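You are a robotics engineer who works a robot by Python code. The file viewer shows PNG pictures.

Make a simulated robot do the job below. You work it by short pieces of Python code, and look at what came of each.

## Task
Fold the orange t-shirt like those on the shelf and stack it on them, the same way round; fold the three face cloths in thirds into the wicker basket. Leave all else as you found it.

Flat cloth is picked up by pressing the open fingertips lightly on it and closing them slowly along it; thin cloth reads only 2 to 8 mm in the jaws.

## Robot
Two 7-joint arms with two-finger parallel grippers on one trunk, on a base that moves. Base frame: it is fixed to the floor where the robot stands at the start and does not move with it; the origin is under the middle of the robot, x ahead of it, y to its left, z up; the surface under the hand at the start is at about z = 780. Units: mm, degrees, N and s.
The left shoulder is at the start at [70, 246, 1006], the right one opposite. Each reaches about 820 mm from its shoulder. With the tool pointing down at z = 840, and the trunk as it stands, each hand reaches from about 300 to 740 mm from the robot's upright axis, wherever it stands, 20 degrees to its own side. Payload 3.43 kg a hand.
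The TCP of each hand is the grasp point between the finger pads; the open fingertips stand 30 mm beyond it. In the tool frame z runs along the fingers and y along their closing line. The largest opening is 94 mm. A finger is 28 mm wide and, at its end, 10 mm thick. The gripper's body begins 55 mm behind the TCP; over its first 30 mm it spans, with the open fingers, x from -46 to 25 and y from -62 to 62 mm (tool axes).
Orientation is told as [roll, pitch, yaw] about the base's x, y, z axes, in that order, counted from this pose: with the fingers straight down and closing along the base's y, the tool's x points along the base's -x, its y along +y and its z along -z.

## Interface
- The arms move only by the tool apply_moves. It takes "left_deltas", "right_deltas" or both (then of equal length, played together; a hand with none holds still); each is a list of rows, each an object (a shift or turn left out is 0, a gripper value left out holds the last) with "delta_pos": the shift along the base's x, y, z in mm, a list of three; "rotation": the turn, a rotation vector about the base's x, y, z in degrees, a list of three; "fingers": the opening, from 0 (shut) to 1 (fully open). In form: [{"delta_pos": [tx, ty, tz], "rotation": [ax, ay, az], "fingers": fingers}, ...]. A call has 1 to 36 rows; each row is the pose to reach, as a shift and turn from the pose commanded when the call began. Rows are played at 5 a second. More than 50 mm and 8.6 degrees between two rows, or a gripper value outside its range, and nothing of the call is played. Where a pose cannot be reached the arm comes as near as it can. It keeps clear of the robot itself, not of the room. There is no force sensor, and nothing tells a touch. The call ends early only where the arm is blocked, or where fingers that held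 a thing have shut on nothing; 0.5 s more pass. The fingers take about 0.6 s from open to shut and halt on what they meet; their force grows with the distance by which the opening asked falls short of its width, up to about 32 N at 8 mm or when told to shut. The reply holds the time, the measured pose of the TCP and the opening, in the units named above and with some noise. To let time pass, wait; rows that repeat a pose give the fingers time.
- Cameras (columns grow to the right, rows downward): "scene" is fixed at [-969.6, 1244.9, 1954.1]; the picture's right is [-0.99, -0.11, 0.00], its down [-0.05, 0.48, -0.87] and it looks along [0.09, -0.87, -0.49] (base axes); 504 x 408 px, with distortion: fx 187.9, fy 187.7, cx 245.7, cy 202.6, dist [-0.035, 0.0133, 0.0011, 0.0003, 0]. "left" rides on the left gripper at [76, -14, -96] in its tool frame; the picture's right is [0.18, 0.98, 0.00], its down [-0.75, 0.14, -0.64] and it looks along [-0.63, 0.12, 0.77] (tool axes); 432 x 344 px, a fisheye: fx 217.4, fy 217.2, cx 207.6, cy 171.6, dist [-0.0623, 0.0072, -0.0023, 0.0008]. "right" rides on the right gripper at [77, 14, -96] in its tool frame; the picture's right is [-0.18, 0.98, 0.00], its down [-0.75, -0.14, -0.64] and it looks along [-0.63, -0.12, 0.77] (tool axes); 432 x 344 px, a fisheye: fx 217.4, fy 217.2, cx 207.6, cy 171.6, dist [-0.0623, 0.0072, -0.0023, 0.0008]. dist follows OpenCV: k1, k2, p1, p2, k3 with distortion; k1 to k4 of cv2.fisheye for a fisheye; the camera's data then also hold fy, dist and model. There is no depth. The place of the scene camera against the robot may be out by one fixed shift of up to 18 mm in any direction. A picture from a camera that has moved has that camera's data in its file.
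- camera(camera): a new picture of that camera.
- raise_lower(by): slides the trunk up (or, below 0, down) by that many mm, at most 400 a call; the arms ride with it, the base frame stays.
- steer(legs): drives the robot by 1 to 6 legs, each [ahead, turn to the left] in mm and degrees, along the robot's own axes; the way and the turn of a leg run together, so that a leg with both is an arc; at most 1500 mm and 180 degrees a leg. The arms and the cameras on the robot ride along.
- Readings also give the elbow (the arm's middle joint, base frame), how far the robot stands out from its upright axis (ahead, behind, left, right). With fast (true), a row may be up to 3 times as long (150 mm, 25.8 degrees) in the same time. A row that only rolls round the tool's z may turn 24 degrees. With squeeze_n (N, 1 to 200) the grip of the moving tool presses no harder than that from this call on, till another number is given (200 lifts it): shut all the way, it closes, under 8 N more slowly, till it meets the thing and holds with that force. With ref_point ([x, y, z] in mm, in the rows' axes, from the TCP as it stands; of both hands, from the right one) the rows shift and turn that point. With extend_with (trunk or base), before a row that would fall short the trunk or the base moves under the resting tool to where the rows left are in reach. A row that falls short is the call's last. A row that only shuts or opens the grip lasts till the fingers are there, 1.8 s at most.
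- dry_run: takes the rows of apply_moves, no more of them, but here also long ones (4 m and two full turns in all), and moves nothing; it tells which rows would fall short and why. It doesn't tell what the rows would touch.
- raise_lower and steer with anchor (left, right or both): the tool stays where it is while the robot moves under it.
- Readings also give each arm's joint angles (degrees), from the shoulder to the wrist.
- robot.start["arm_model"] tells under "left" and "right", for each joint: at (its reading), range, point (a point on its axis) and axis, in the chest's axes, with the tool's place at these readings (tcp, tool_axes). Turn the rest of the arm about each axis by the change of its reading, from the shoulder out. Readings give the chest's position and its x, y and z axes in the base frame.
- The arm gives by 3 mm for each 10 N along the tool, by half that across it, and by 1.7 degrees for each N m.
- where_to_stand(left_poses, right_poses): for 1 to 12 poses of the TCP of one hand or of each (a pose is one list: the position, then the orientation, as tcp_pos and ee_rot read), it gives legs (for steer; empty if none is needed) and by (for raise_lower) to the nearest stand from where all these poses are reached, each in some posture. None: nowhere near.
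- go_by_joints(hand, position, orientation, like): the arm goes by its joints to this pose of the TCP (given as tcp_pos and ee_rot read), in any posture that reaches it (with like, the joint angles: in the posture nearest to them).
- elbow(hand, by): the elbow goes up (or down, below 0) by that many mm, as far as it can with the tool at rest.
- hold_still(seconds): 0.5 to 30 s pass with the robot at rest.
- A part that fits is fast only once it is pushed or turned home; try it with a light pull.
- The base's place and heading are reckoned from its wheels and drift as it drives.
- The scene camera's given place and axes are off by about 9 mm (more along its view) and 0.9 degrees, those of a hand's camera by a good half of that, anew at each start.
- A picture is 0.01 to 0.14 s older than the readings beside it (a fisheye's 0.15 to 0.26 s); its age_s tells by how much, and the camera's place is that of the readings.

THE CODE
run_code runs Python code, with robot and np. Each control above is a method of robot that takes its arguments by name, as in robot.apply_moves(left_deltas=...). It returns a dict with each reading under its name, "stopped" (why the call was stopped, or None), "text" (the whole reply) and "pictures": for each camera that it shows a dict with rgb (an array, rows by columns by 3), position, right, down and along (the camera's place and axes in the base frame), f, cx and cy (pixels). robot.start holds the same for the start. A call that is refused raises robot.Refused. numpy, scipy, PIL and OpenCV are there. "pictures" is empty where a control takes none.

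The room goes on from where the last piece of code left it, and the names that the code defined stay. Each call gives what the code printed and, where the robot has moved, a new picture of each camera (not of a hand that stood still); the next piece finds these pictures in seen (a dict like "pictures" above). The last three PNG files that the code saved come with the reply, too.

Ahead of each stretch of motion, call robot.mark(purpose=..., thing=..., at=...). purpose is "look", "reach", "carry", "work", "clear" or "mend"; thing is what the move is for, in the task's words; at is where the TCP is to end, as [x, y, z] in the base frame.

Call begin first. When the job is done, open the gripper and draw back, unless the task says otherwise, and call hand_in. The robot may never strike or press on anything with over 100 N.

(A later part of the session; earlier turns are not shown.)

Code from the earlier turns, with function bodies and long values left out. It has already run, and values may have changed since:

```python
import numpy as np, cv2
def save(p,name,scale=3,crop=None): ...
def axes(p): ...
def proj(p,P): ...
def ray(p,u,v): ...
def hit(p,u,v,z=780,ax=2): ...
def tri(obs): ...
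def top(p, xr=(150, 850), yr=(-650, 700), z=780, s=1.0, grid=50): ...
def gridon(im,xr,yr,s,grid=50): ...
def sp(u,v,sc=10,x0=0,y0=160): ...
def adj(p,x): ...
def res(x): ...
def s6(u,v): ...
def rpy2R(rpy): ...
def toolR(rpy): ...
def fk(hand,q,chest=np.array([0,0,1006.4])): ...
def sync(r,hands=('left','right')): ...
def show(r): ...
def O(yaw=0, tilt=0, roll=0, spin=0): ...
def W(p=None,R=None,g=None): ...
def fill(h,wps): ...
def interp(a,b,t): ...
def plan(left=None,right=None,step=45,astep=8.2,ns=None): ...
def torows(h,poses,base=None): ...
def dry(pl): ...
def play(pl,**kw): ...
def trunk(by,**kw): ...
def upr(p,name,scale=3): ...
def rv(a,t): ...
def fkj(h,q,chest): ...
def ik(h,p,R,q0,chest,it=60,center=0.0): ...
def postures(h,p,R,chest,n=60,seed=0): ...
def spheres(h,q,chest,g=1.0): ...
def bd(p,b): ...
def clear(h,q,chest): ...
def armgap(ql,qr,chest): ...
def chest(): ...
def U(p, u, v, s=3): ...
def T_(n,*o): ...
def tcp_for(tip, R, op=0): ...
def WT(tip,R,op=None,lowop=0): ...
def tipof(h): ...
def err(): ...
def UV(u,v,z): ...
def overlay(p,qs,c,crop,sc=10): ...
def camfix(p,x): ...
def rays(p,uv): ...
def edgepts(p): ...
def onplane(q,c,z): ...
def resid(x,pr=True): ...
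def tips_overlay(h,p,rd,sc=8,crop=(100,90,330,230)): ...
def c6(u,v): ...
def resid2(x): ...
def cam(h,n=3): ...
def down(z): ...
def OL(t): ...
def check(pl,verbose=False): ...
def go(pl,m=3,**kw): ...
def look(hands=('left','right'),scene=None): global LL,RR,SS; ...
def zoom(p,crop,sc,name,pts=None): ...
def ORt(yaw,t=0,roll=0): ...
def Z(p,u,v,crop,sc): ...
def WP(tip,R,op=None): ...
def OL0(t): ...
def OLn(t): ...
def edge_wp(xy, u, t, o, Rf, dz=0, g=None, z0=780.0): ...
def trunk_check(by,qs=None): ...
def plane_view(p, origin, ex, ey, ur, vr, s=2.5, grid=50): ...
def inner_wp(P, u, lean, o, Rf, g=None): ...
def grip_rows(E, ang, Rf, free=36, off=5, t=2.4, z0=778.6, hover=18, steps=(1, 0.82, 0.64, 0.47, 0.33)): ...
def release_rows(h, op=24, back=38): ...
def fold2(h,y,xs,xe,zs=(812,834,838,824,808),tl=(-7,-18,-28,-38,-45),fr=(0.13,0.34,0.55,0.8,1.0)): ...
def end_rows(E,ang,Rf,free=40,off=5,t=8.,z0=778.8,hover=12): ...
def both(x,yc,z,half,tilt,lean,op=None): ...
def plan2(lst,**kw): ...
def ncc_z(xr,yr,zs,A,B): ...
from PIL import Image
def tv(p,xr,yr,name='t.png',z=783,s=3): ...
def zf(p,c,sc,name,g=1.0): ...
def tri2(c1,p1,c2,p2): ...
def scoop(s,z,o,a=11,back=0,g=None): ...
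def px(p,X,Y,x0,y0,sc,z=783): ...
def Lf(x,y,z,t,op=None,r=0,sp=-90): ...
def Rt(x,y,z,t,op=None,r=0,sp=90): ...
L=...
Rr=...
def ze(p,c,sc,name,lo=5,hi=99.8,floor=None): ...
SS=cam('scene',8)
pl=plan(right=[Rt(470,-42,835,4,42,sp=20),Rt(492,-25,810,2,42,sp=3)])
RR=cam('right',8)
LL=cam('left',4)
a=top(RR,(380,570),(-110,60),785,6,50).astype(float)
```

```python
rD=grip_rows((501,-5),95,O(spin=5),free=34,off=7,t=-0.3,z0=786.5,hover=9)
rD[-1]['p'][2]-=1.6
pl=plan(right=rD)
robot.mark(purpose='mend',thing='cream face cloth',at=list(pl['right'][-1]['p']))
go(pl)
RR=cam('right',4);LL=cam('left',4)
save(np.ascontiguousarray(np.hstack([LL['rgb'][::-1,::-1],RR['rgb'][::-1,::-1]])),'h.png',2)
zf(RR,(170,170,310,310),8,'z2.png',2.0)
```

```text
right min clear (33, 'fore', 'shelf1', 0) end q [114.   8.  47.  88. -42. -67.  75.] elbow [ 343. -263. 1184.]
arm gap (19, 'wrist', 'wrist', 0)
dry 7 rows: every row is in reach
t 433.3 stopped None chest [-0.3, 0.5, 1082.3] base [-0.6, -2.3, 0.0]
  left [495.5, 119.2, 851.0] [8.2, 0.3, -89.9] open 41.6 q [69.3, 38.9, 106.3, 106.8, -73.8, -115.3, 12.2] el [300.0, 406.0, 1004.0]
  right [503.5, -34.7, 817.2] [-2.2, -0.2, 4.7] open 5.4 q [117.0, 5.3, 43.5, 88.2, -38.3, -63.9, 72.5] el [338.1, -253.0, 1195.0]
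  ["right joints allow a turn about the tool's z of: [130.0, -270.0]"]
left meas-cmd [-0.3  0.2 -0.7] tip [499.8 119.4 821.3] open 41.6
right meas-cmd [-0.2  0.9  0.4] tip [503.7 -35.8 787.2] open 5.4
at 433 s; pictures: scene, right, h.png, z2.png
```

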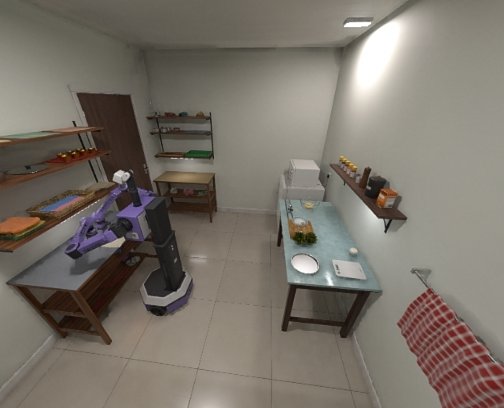

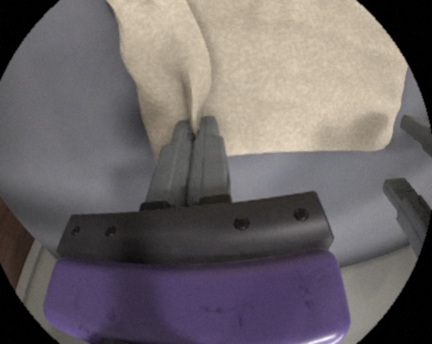

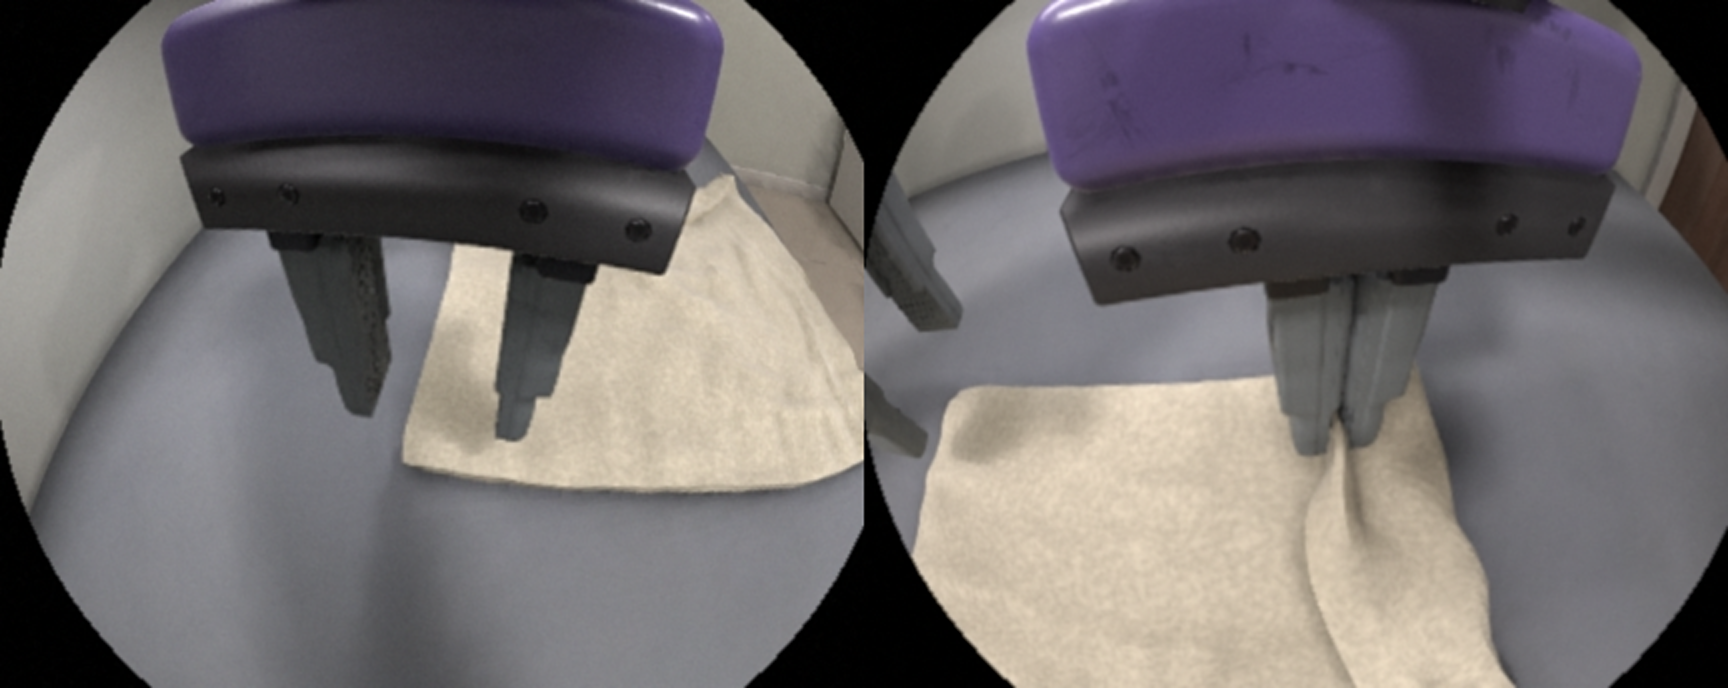

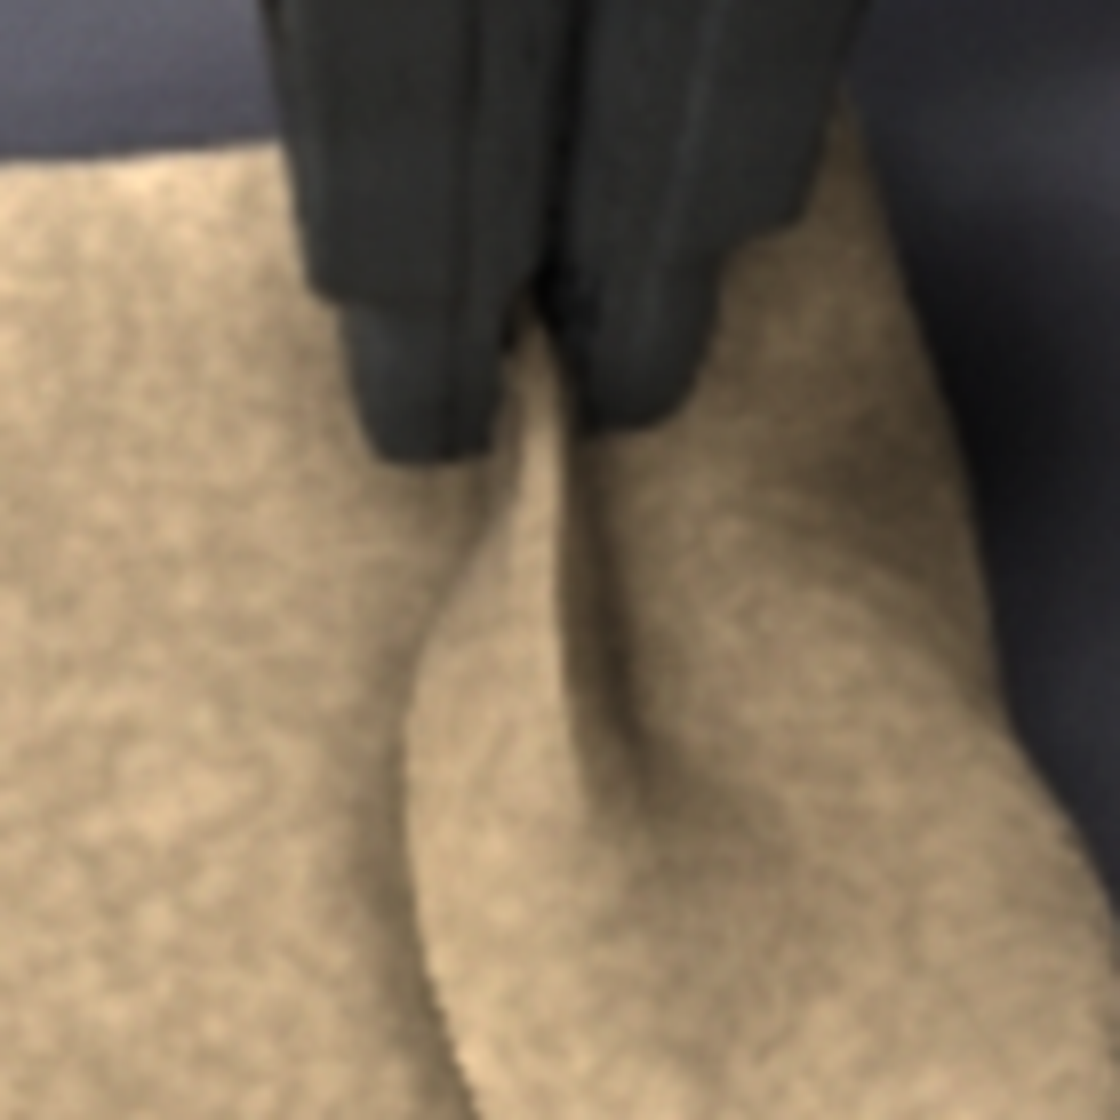

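```python
ws=[Rt(504,-50,812,0,r=8,sp=4),Rt(506,-76,821,0,r=20,sp=3),Rt(508,-97,813,0,r=33,sp=1),Rt(509,-107,801,0,r=45,sp=0)]
robot.mark(purpose='mend',thing='cream face cloth',at=list(ws[-1]['p']))
go(plan(right=ws))
rr=release_rows('right',26,back=34)
pl=plan(right=rr+[Rt(509,-140,826,3,42,r=22,sp=45),Rt(508,-124,815,4,42,r=0,sp=90)])
robot.mark(purpose='reach',thing='cream face cloth',at=list(pl['right'][-1]['p']))
go(pl)
look()
a=top(LL,(230,580),(0,200),783,3.3,50);b=top(RR,(230,580),(-200,30),783,3.3,50)
Image.fromarray(np.hstack([a,b])).save('t.png')
```

```text
right min clear (18, 'wrist', 'shelf1', 1) end q [ 96.  52.  62.  97. -28. -49.  28.] elbow [ 270. -457. 1090.]
arm gap (52, 'body', 'body', 0)
dry 8 rows: every row is in reach
t 435.6 stopped None chest [0.1, 0.2, 1082.7] base [-0.6, -2.3, 0.0]
  left [495.8, 118.9, 850.9] [8.1, 0.3, -89.9] open 41.6 q [69.3, 38.9, 106.3, 106.8, -73.8, -115.2, 12.2] el [300.0, 406.0, 1004.0]
  right [508.5, -128.4, 821.0] [44.7, 0.1, -0.1] open 5.1 q [98.1, 51.0, 59.2, 97.7, -26.4, -48.2, 26.5] el [272.0, -455.0, 1096.0]
  ["right joints allow a turn about the tool's z of: [200.0, -220.0]"]
left meas-cmd [-0.  -0.1 -0.8] tip [500.  119.1 821.2] open 41.6
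right meas-cmd [-0.5 -0.2 -1.2] tip [ 508.5 -107.3  799.7] open 5.1
right min clear (13, 'wrist', 'shelf1', 12) end q [110.  33.  58. 101. -58. -77.  -6.] elbow [ 316. -382. 1158.]
arm gap (119, 'wrist', 'wrist', 15)
dry 16 rows: every row is in reach
t 439.3 stopped None chest [0.2, 0.2, 1083.2] base [-0.6, -2.3, 0.0]
  left [495.9, 118.9, 850.8] [8.1, 0.3, -89.9] open 41.6 q [69.2, 38.9, 106.3, 106.8, -73.9, -115.2, 12.1] el [300.0, 406.0, 1005.0]
  right [506.0, -123.9, 843.1] [-3.9, 0.1, 89.7] open 42.1 q [109.8, 32.9, 58.4, 101.3, -58.6, -77.3, -5.3] el [317.0, -382.0, 1156.0]
  ["right joints allow a turn about the tool's z of: [240.0, -180.0]"]
left meas-cmd [ 0.1 -0.1 -0.9] tip [500.1 119.1 821.1] open 41.6
right meas-cmd [ 0.1  0.1 -1.8] tip [ 508.  -124.   813.2] open 42.1
at 439 s; pictures: scene, right, h.png, t.png
```

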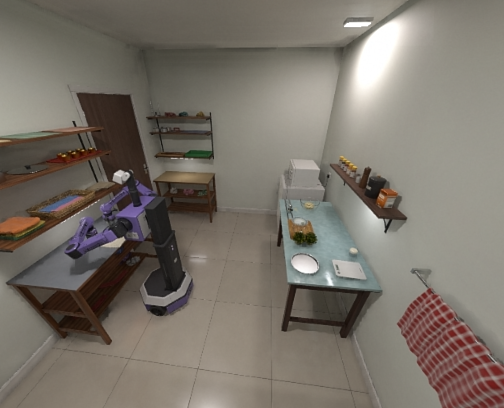

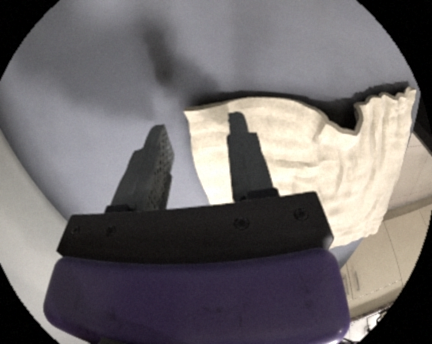

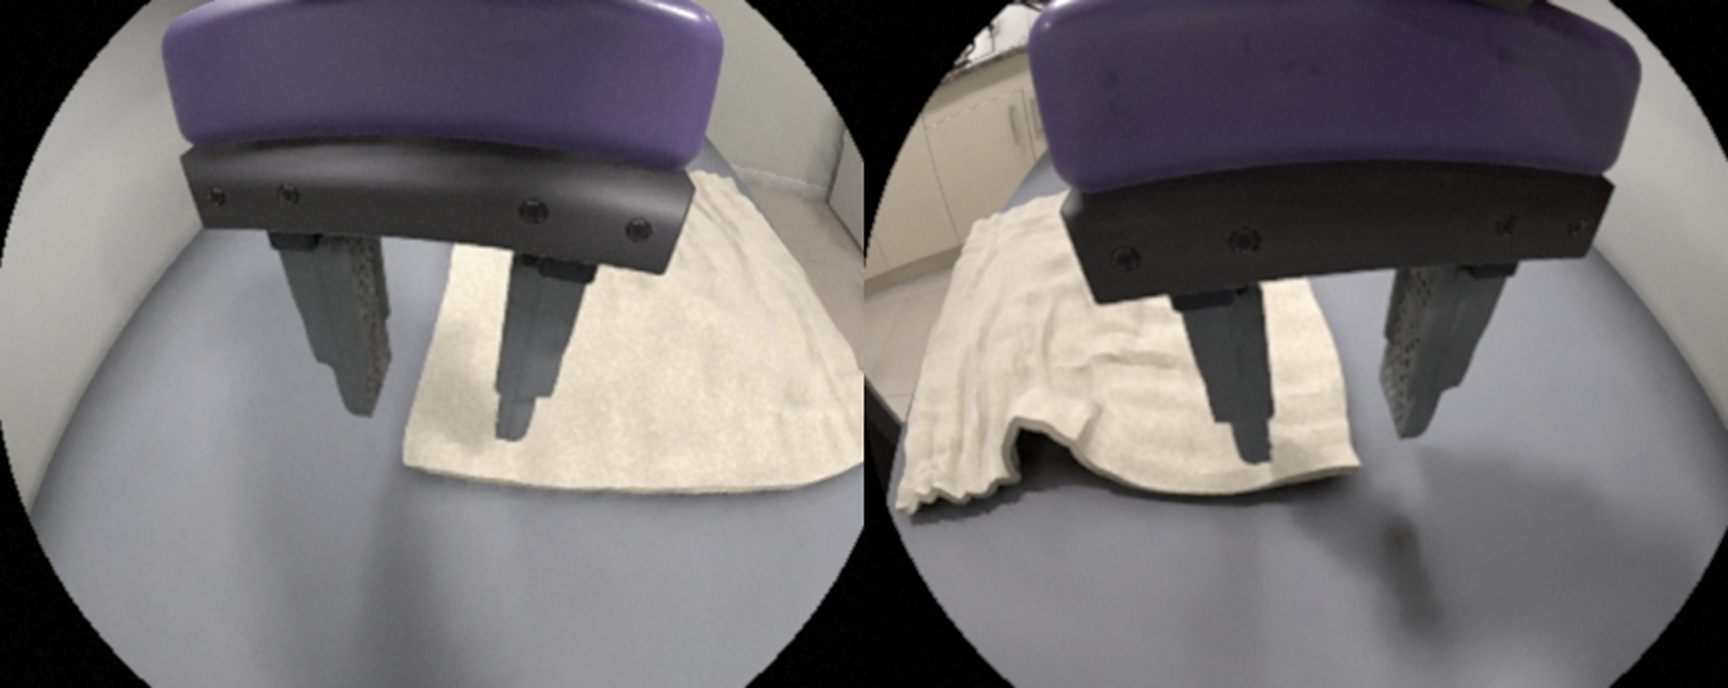

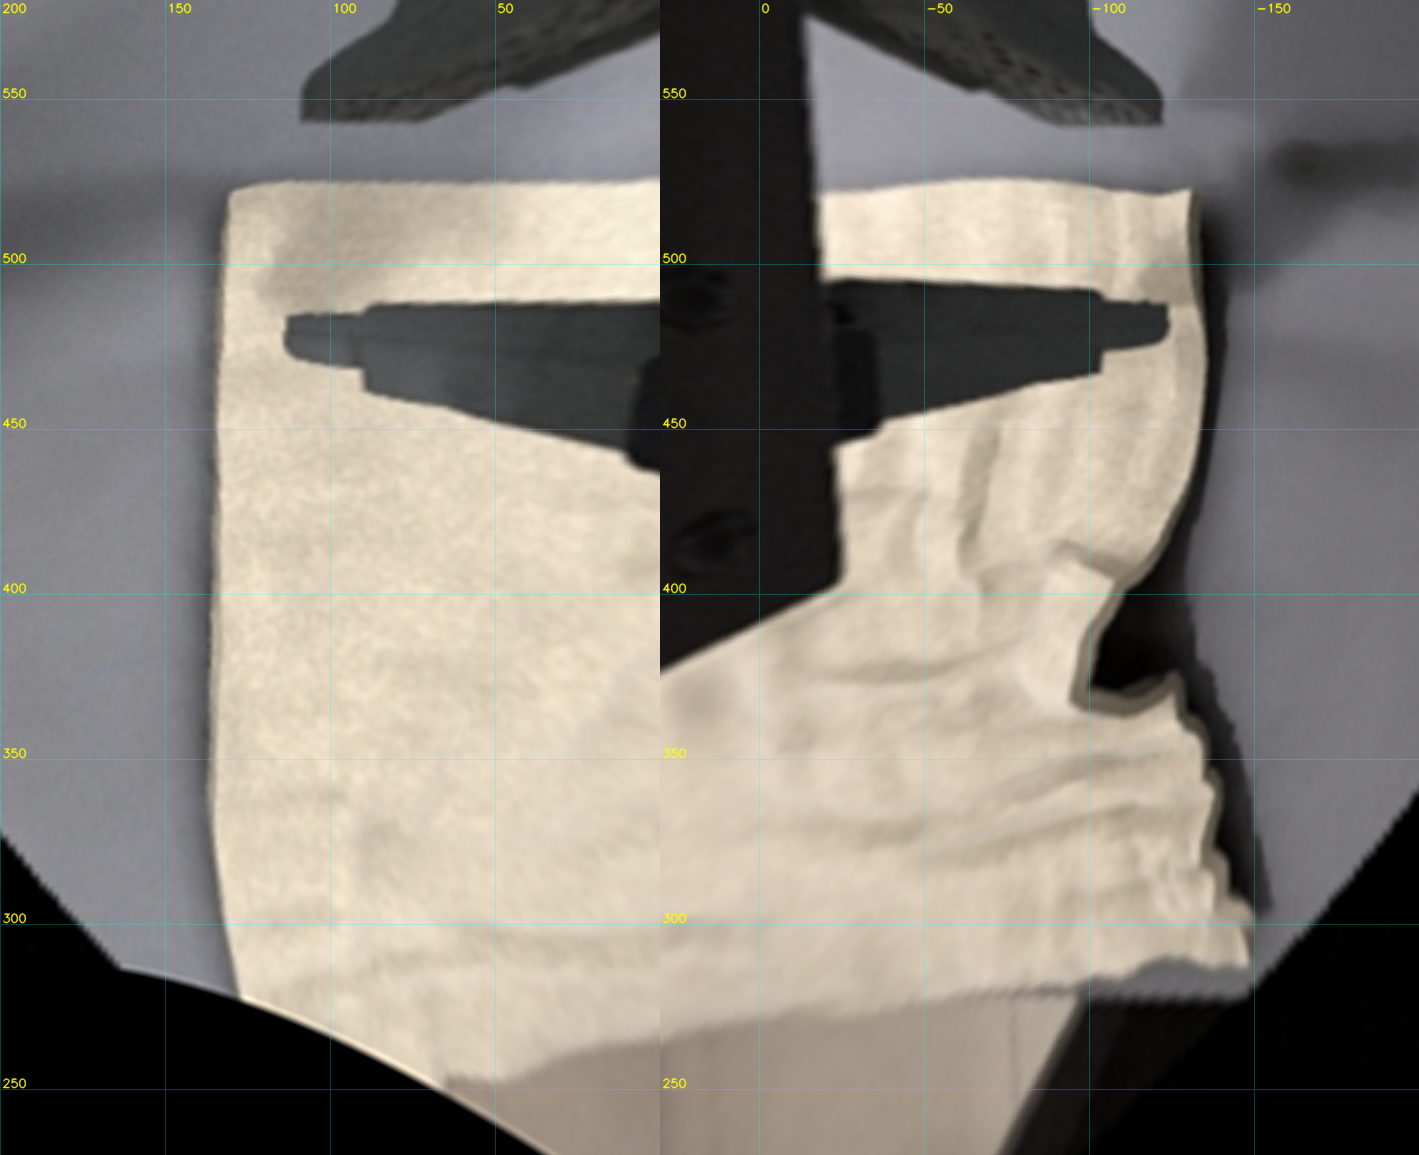

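```python
gl=grip_rows((524.5,114),0,O(spin=-90),free=35,off=7,t=2.5,z0=779.0,hover=14)
gr=grip_rows((523,-117),0,O(spin=90),free=35,off=7,t=2.5,z0=779.3,hover=14)
pl=plan(left=gl,right=gr)
robot.mark(purpose='reach',thing='cream face cloth',at=list(pl['right'][-1]['p']))
go(pl)
look()
```

```text
left min clear (24, 'wrist', 'shelf1', 0) end q [  83.   36.   85.   97.  -64. -100.    2.] elbow [ 320.  392. 1052.]
right min clear (22, 'wrist', 'shelf1', 0) end q [106.  30.  57.  98. -54. -77.  -8.] elbow [ 327. -369. 1142.]
arm gap (107, 'wrist', 'wrist', 1)
dry 8 rows: every row is in reach
t 441.6 stopped None chest [0.2, 0.1, 1083.1] base [-0.6, -2.3, 0.0]
  left [494.4, 113.8, 812.8] [-2.0, 0.1, -90.0] open 4.3 q [67.5, 34.8, 104.3, 97.3, -67.8, -115.8, 8.3] el [308.0, 388.0, 993.0]
  right [493.5, -117.0, 812.7] [2.0, -0.1, 89.9] open 4.3 q [106.3, 30.0, 57.2, 97.8, -54.4, -77.1, -7.9] el [327.0, -370.0, 1142.0]
  ["left joints allow a turn about the tool's z of: [200.0, -170.0]", "right joints allow a turn about the tool's z of: [240.0, -180.0]"]
left meas-cmd [ 1.6 -0.2  1.9] tip [493.4 113.9 782.8] open 4.3
right meas-cmd [2.2 0.  1.5] tip [ 492.5 -116.9  782.7] open 4.3
at 442 s; pictures: scene, right, left, h.png
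```

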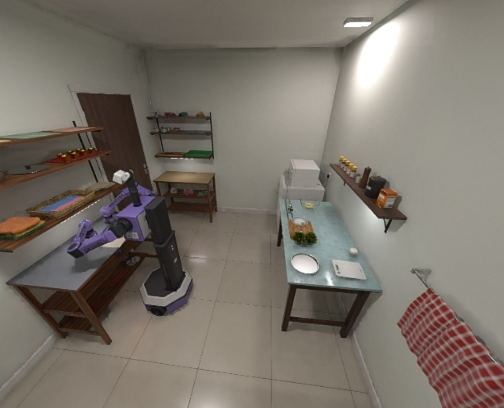

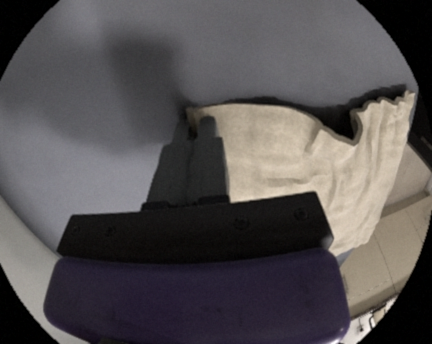

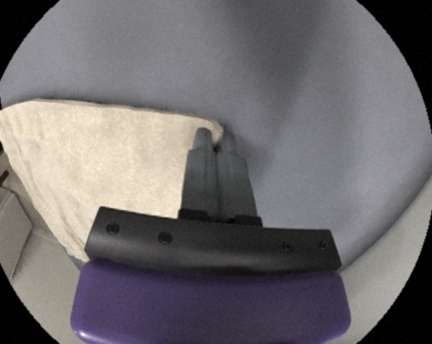

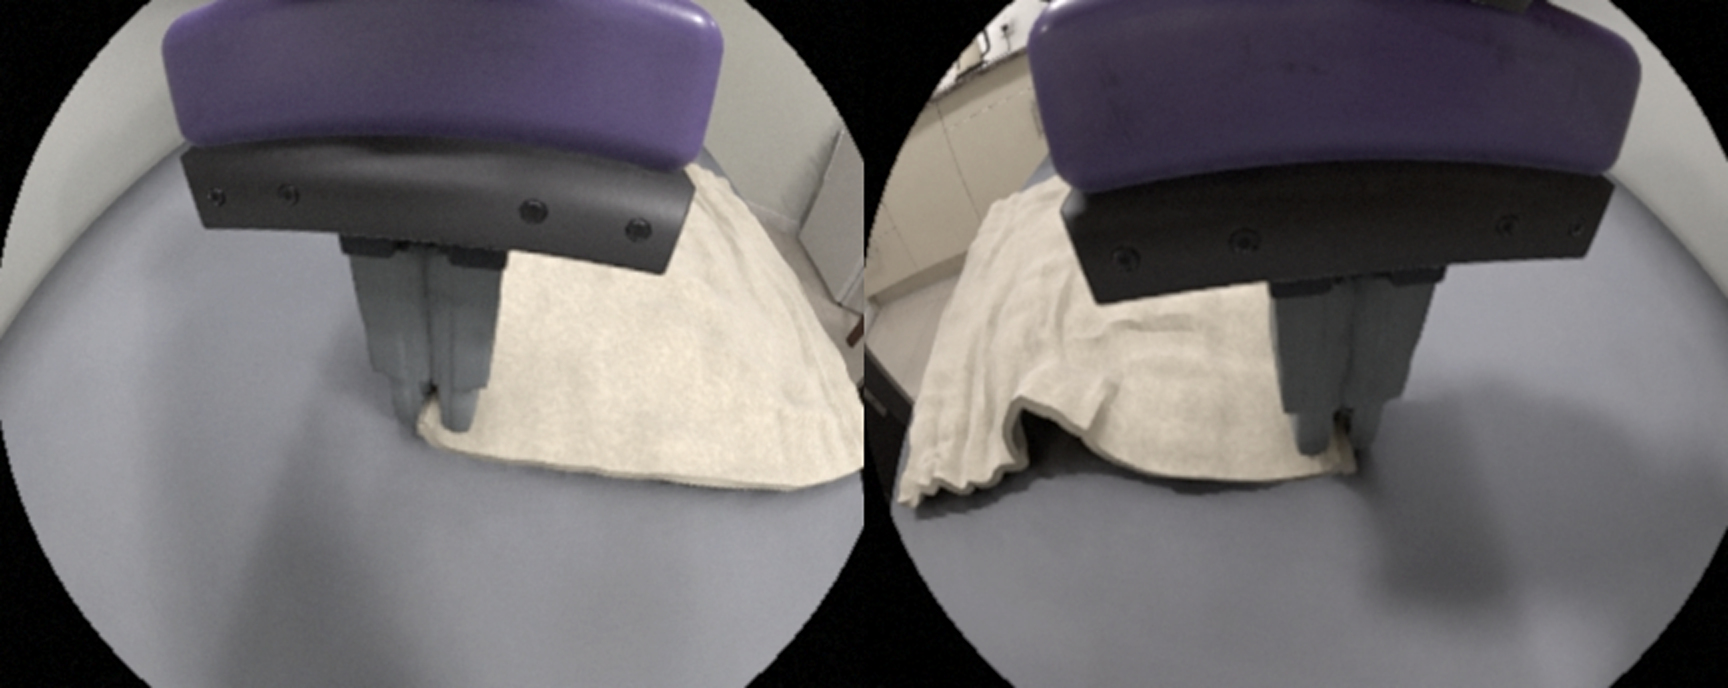

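```python
path=[(505,792,0,0),(535,796,0,3),(566,798,2,6),(556,818,10,6),(538,836,20,6)]
L=[Lf(x,114.5+dy,z,t) for x,z,t,dy in path];Rr=[Rt(x,-117.5+dy,z,t) for x,z,t,dy in path]
robot.mark(purpose='work',thing='cream face cloth',at=list(L[-1]['p']))
go(plan(left=L,right=Rr,step=30))
look()
a=top(LL,(270,580),(0,200),783,3.5,50);b=top(RR,(270,580),(-200,10),783,3.5,50)
Image.fromarray(np.hstack([a,b])).save('t.png')
```

```text
left min clear (9, 'wrist', 'shelf1', 5) end q [ 87.  42.  86. 108. -84. -93.   8.] elbow [ 306.  416. 1071.]
right min clear (9, 'wrist', 'shelf1', 5) end q [116.  31.  54. 108. -77. -67.   5.] elbow [ 311. -377. 1182.]
arm gap (108, 'wrist', 'wrist', 0)
dry 8 rows: every row is in reach
t 443.9 stopped None chest [0.4, 0.0, 1082.5] base [-0.6, -2.3, 0.0]
  left [527.9, 120.2, 863.3] [20.0, 0.2, -89.9] open 4.3 q [67.8, 39.5, 108.1, 108.5, -88.0, -109.5, 9.1] el [297.0, 409.0, 1000.0]
  right [527.4, -111.8, 862.5] [-20.0, -0.2, 89.8] open 4.3 q [114.7, 32.4, 55.6, 108.0, -77.7, -68.6, 5.4] el [311.0, -381.0, 1175.0]
  ["left joints allow a turn about the tool's z of: [180.0, -160.0]", "right joints allow a turn about the tool's z of: [230.0, -180.0]"]
left meas-cmd [ 0.2 -0.3 -0.9] tip [538.2 120.3 835.1] open 4.3
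right meas-cmd [-0.3 -0.3 -1.7] tip [ 537.7 -111.7  834.3] open 4.3
at 444 s; pictures: scene, right, left, h.png, t.png
```

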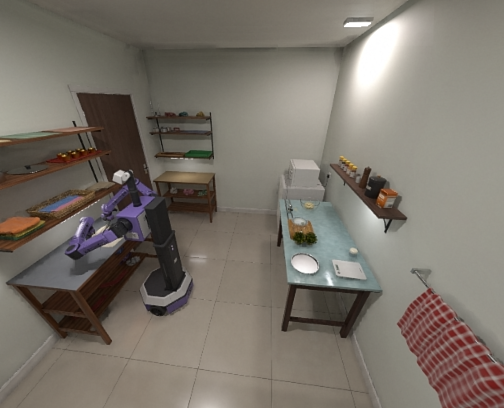

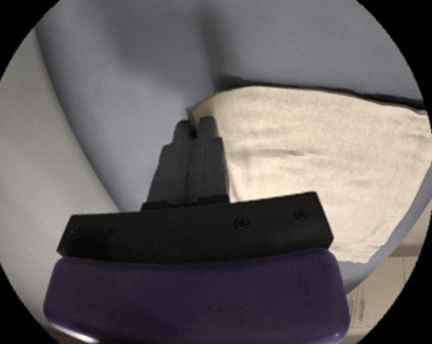

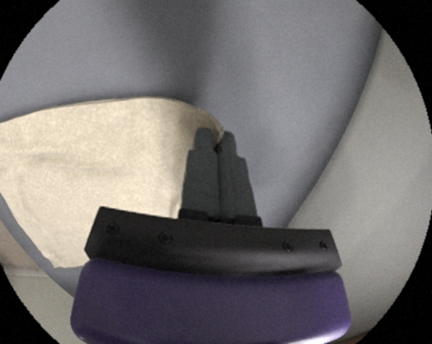

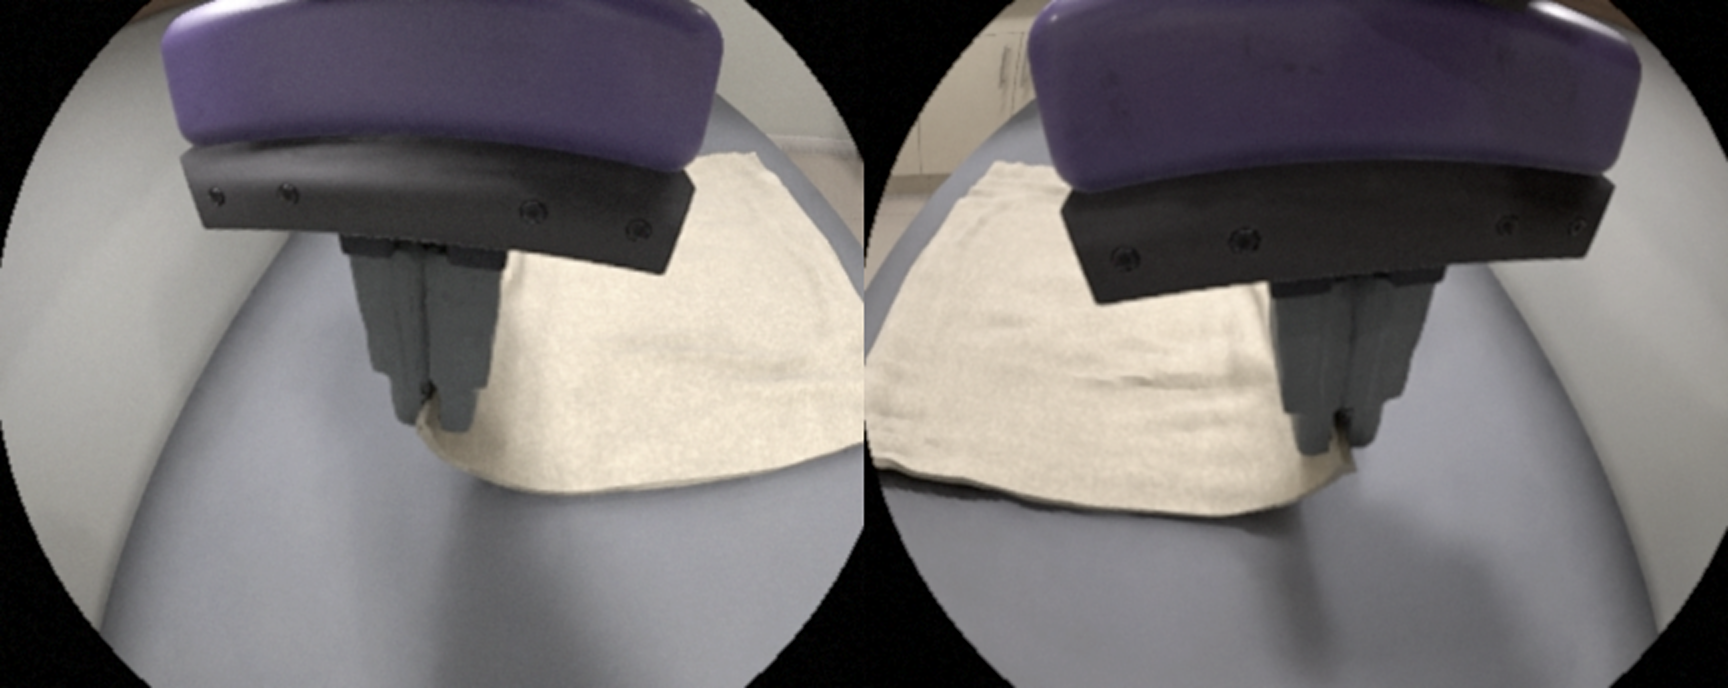

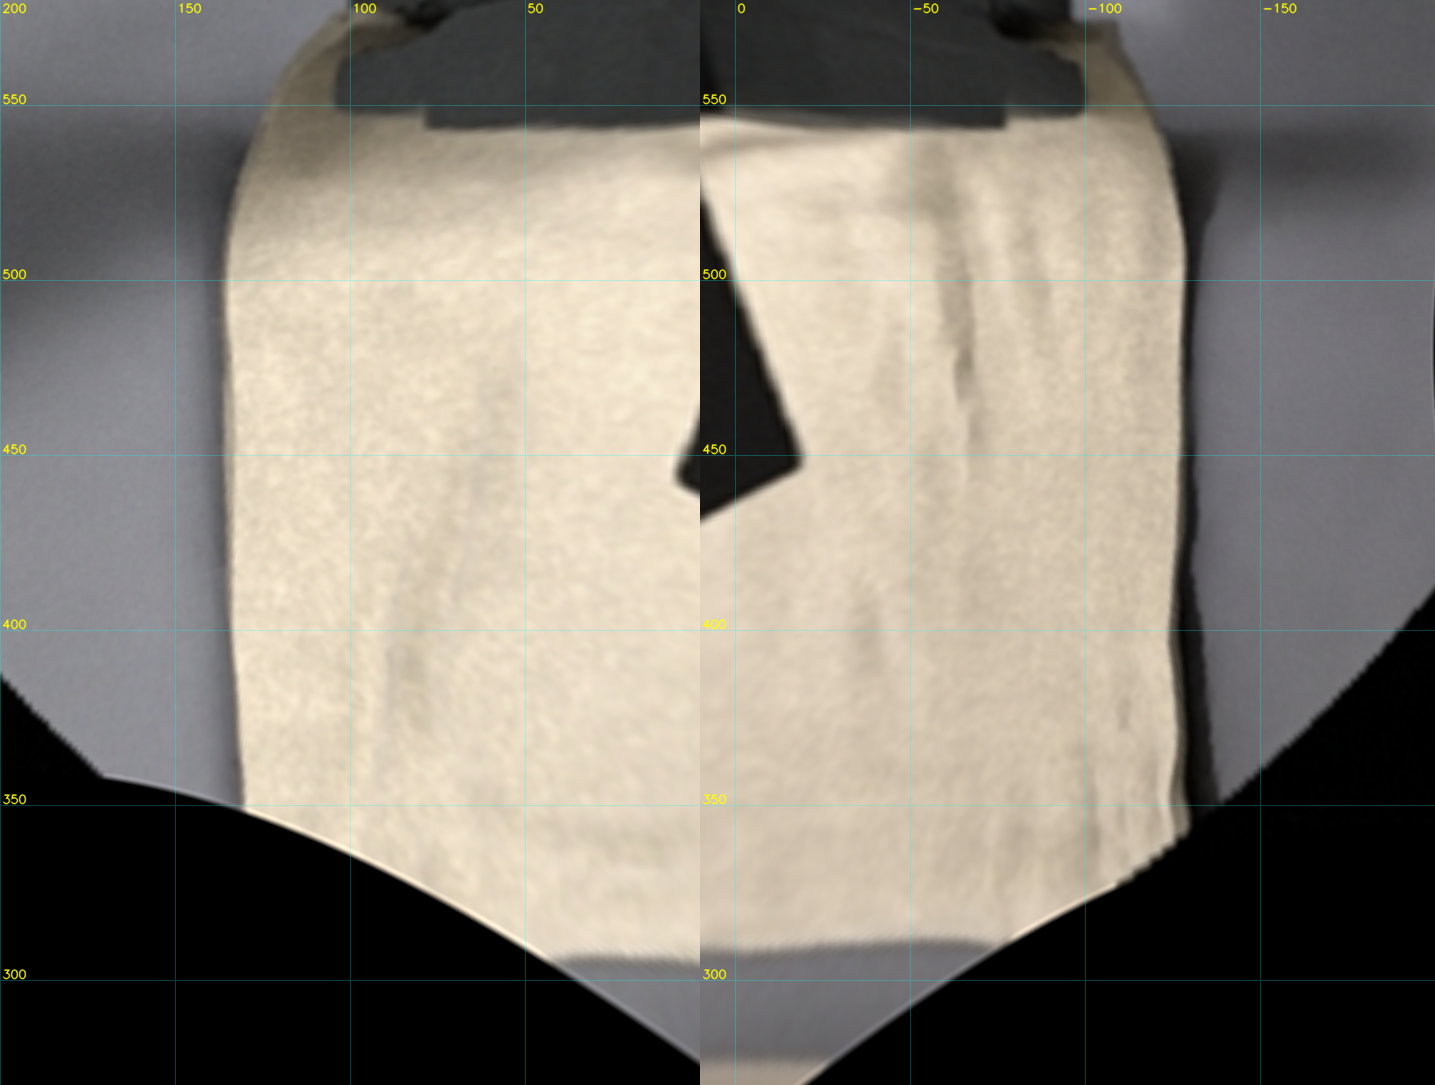

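```python
path=[(511,843,27),(485,836,35),(461,820,44),(440,805,50)]
L=[Lf(x,119.5,z,t) for x,z,t in path];Rr=[Rt(x+1,-113,z+0.7,t) for x,z,t in path]
pl=plan(left=L,right=Rr,step=32);check(pl);print(dry(pl))
back=[(418,817,36),(384,828,18),(328,826,-2)]
L2=[Lf(x,119,z,t,o) for (x,z,t),o in zip(back,(28,36,42))];R2=[Rt(x+2,-114,z,t,o) for (x,z,t),o in zip(back,(28,36,42))]
pl2=plan(left=L+L2,right=Rr+R2,step=36);check(pl2);print(dry(pl2))
```

```text
left min clear (32, 'body', 'table', 4) end q [  66.   51.   81.  140. -137. -106.   39.] elbow [256. 452. 993.]
right min clear (33, 'body', 'table', 4) end q [ 111.   30.   43.  139. -127.  -93.   67.] elbow [ 323. -372. 1155.]
arm gap (108, 'wrist', 'wrist', 0)
dry 5 rows: every row is in reach
True
left min clear (32, 'body', 'table', 4) end q [  90.   50.   83.  135.  -61. -103.   27.] elbow [ 280.  448. 1078.]
right min clear (33, 'body', 'table', 4) end q [120.  40.  56. 134. -59. -77.  16.] elbow [ 284. -415. 1185.]
arm gap (108, 'wrist', 'wrist', 0)
dry 13 rows: every row is in reach
True
at 444 s; pictures: scene
```

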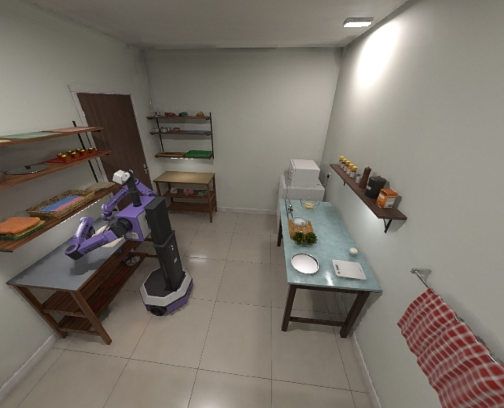

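```python
robot.mark(purpose='work',thing='cream face cloth',at=list(L[-1]['p']))
go(pl)
pl2=plan(left=release_rows('left',26)[:1]+L2,right=release_rows('right',26)[:1]+R2,step=40)
robot.mark(purpose='reach',thing='cream face cloth',at=list(L2[-1]['p']))
go(pl2)
look()
a=top(LL,(270,540),(0,200),783,3.7,50);b=top(RR,(270,540),(-200,10),783,3.7,50)
Image.fromarray(np.hstack([a,b])).save('t.png')
```

```text
left min clear (32, 'body', 'table', 4) end q [  66.   51.   81.  140. -137. -106.   39.] elbow [256. 452. 993.]
right min clear (33, 'body', 'table', 4) end q [ 111.   30.   43.  139. -127.  -93.   67.] elbow [ 323. -372. 1155.]
arm gap (108, 'wrist', 'wrist', 0)
dry 5 rows: every row is in reach
t 445.8 stopped None chest [0.1, 0.1, 1083.3] base [-0.6, -2.3, 0.0]
  left [417.2, 119.2, 823.6] [50.1, 0.4, -89.7] open 4.3 q [53.6, 50.6, 91.8, 139.3, -140.4, -108.4, 33.4] el [237.0, 451.0, 961.0]
  right [417.6, -113.1, 823.6] [-50.0, -0.1, 89.8] open 4.3 q [110.0, 29.9, 43.3, 138.8, -127.0, -93.8, 66.9] el [323.0, -373.0, 1152.0]
  ["left joints allow a turn about the tool's z of: [270.0, -180.0]", "right joints allow a turn about the tool's z of: [180.0, -160.0]"]
left meas-cmd [ 0.2 -0.3 -0.7] tip [440.2 119.5 804.4] open 4.3
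right meas-cmd [-0.4 -0.1 -1.4] tip [ 440.6 -113.1  804.3] open 4.3
left min clear (37, 'body', 'table', 0) end q [  85.   50.   87.  135.  -61. -106.   29.] elbow [ 278.  449. 1064.]
right min clear (38, 'body', 'table', 0) end q [119.  40.  56. 134. -59. -77.  16.] elbow [ 284. -415. 1185.]
arm gap (108, 'wrist', 'wrist', 0)
dry 9 rows: every row is in reach
t 449.2 stopped None chest [0.1, -0.0, 1082.2] base [-0.6, -2.3, 0.0]
  left [328.7, 119.0, 855.4] [-1.6, 0.1, -90.0] open 43.2 q [67.0, 48.9, 104.0, 135.3, -59.9, -121.5, 35.5] el [268.0, 446.0, 1006.0]
  right [330.7, -113.7, 855.1] [2.0, -0.1, 89.7] open 40.2 q [120.4, 39.9, 54.8, 134.1, -59.1, -75.6, 15.9] el [284.0, -413.0, 1188.0]
  ["left joints allow a turn about the tool's z of: [230.0, -150.0]", "right joints allow a turn about the tool's z of: [240.0, -200.0]"]
left meas-cmd [-0.3  0.  -0.6] tip [327.9 119.1 825.4] open 43.2
right meas-cmd [-0.3  0.3 -0.9] tip [ 329.7 -113.6  825.1] open 40.2
at 449 s; pictures: scene, right, left, h.png, t.png
```

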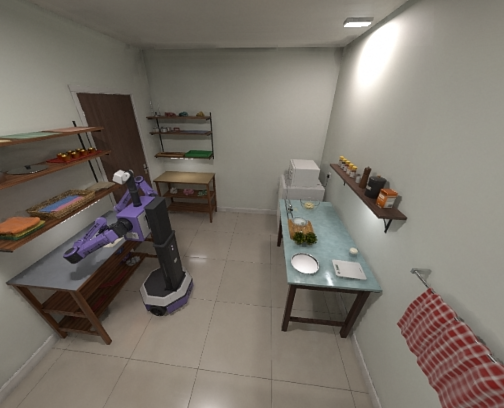

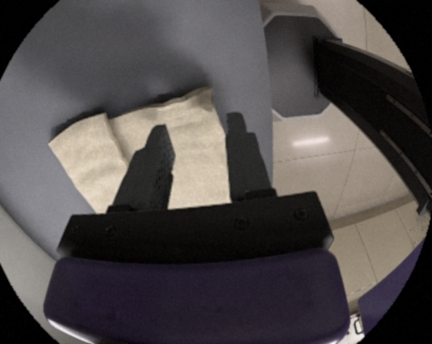

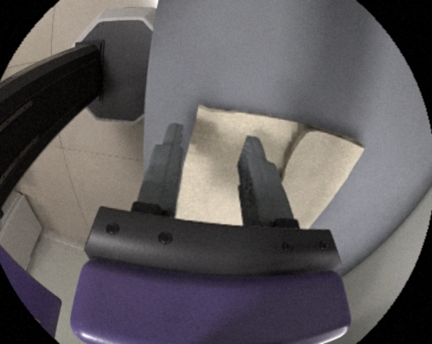

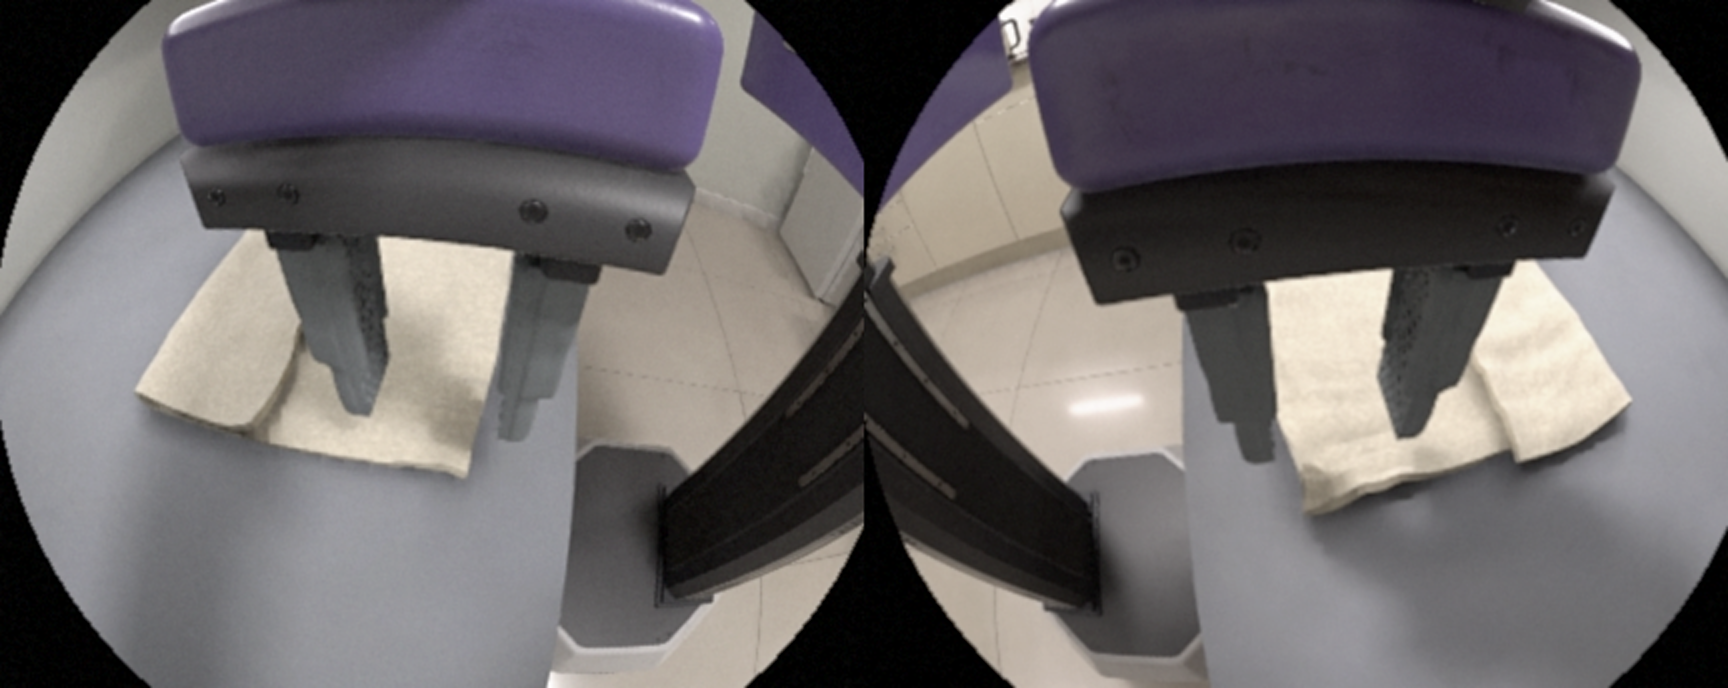

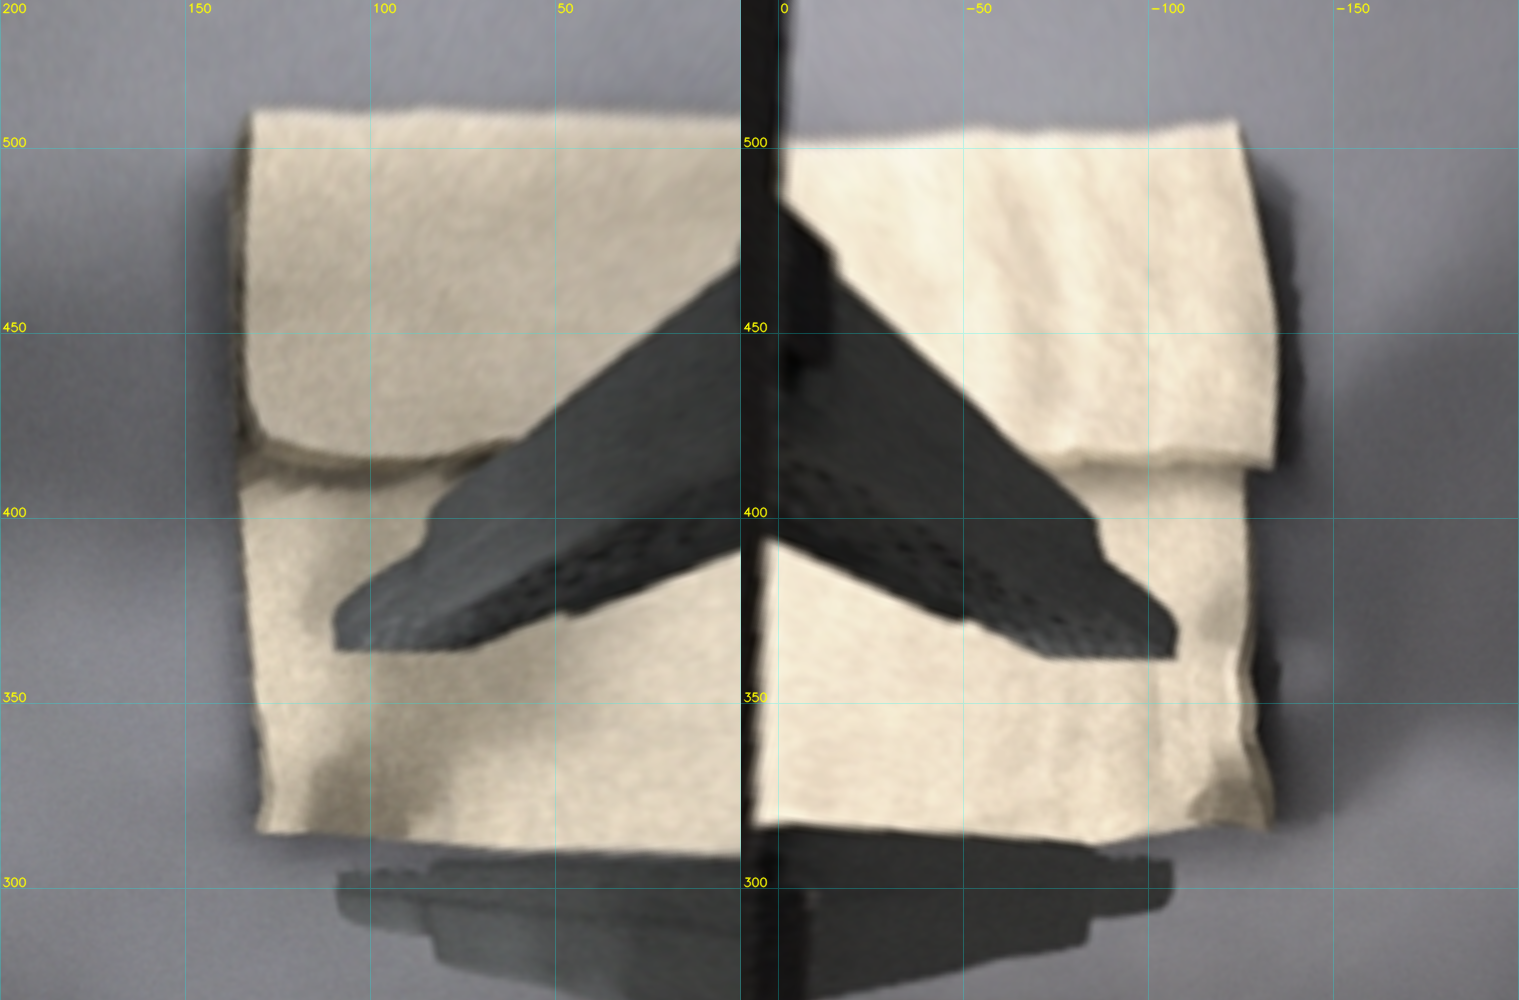

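```python
gl=grip_rows((314,114),180,O(spin=-90),free=35,off=7,t=2.5,z0=779.0,hover=14)
gr=grip_rows((316,-115),180,O(spin=90),free=35,off=8,t=2.5,z0=779.2,hover=14)
pl=plan(left=gl,right=gr)
robot.mark(purpose='reach',thing='cream face cloth',at=list(pl['right'][-1]['p']))
go(pl)
look()
```

```text
left min clear (78, 'body', 'table', 5) end q [  76.   48.   87.  132.  -75. -104.   27.] elbow [ 278.  443. 1029.]
right min clear (79, 'body', 'table', 5) end q [114.  38.  52. 132. -74. -72.  19.] elbow [ 299. -406. 1164.]
arm gap (105, 'wrist', 'wrist', 0)
dry 7 rows: every row is in reach
t 451.3 stopped None chest [-2.6, -0.0, 1082.1] base [-0.6, -2.3, 0.0]
  left [342.5, 113.1, 813.0] [2.7, 0.1, -90.2] open 4.3 q [59.6, 47.3, 102.7, 132.6, -74.6, -117.8, 31.1] el [261.0, 439.0, 978.0]
  right [343.4, -114.9, 812.6] [-2.5, 0.1, 89.7] open 4.6 q [115.3, 37.1, 51.0, 132.4, -73.1, -70.4, 19.5] el [299.0, -402.0, 1170.0]
  ["left joints allow a turn about the tool's z of: [220.0, -140.0]", "right joints allow a turn about the tool's z of: [230.0, -190.0]"]
left meas-cmd [-3.2 -0.9  2.1] tip [343.9 113.1 783. ] open 4.3
right meas-cmd [-4.3  0.1  1.5] tip [ 344.7 -115.   782.6] open 4.6
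at 451 s; pictures: scene, right, left, h.png
```

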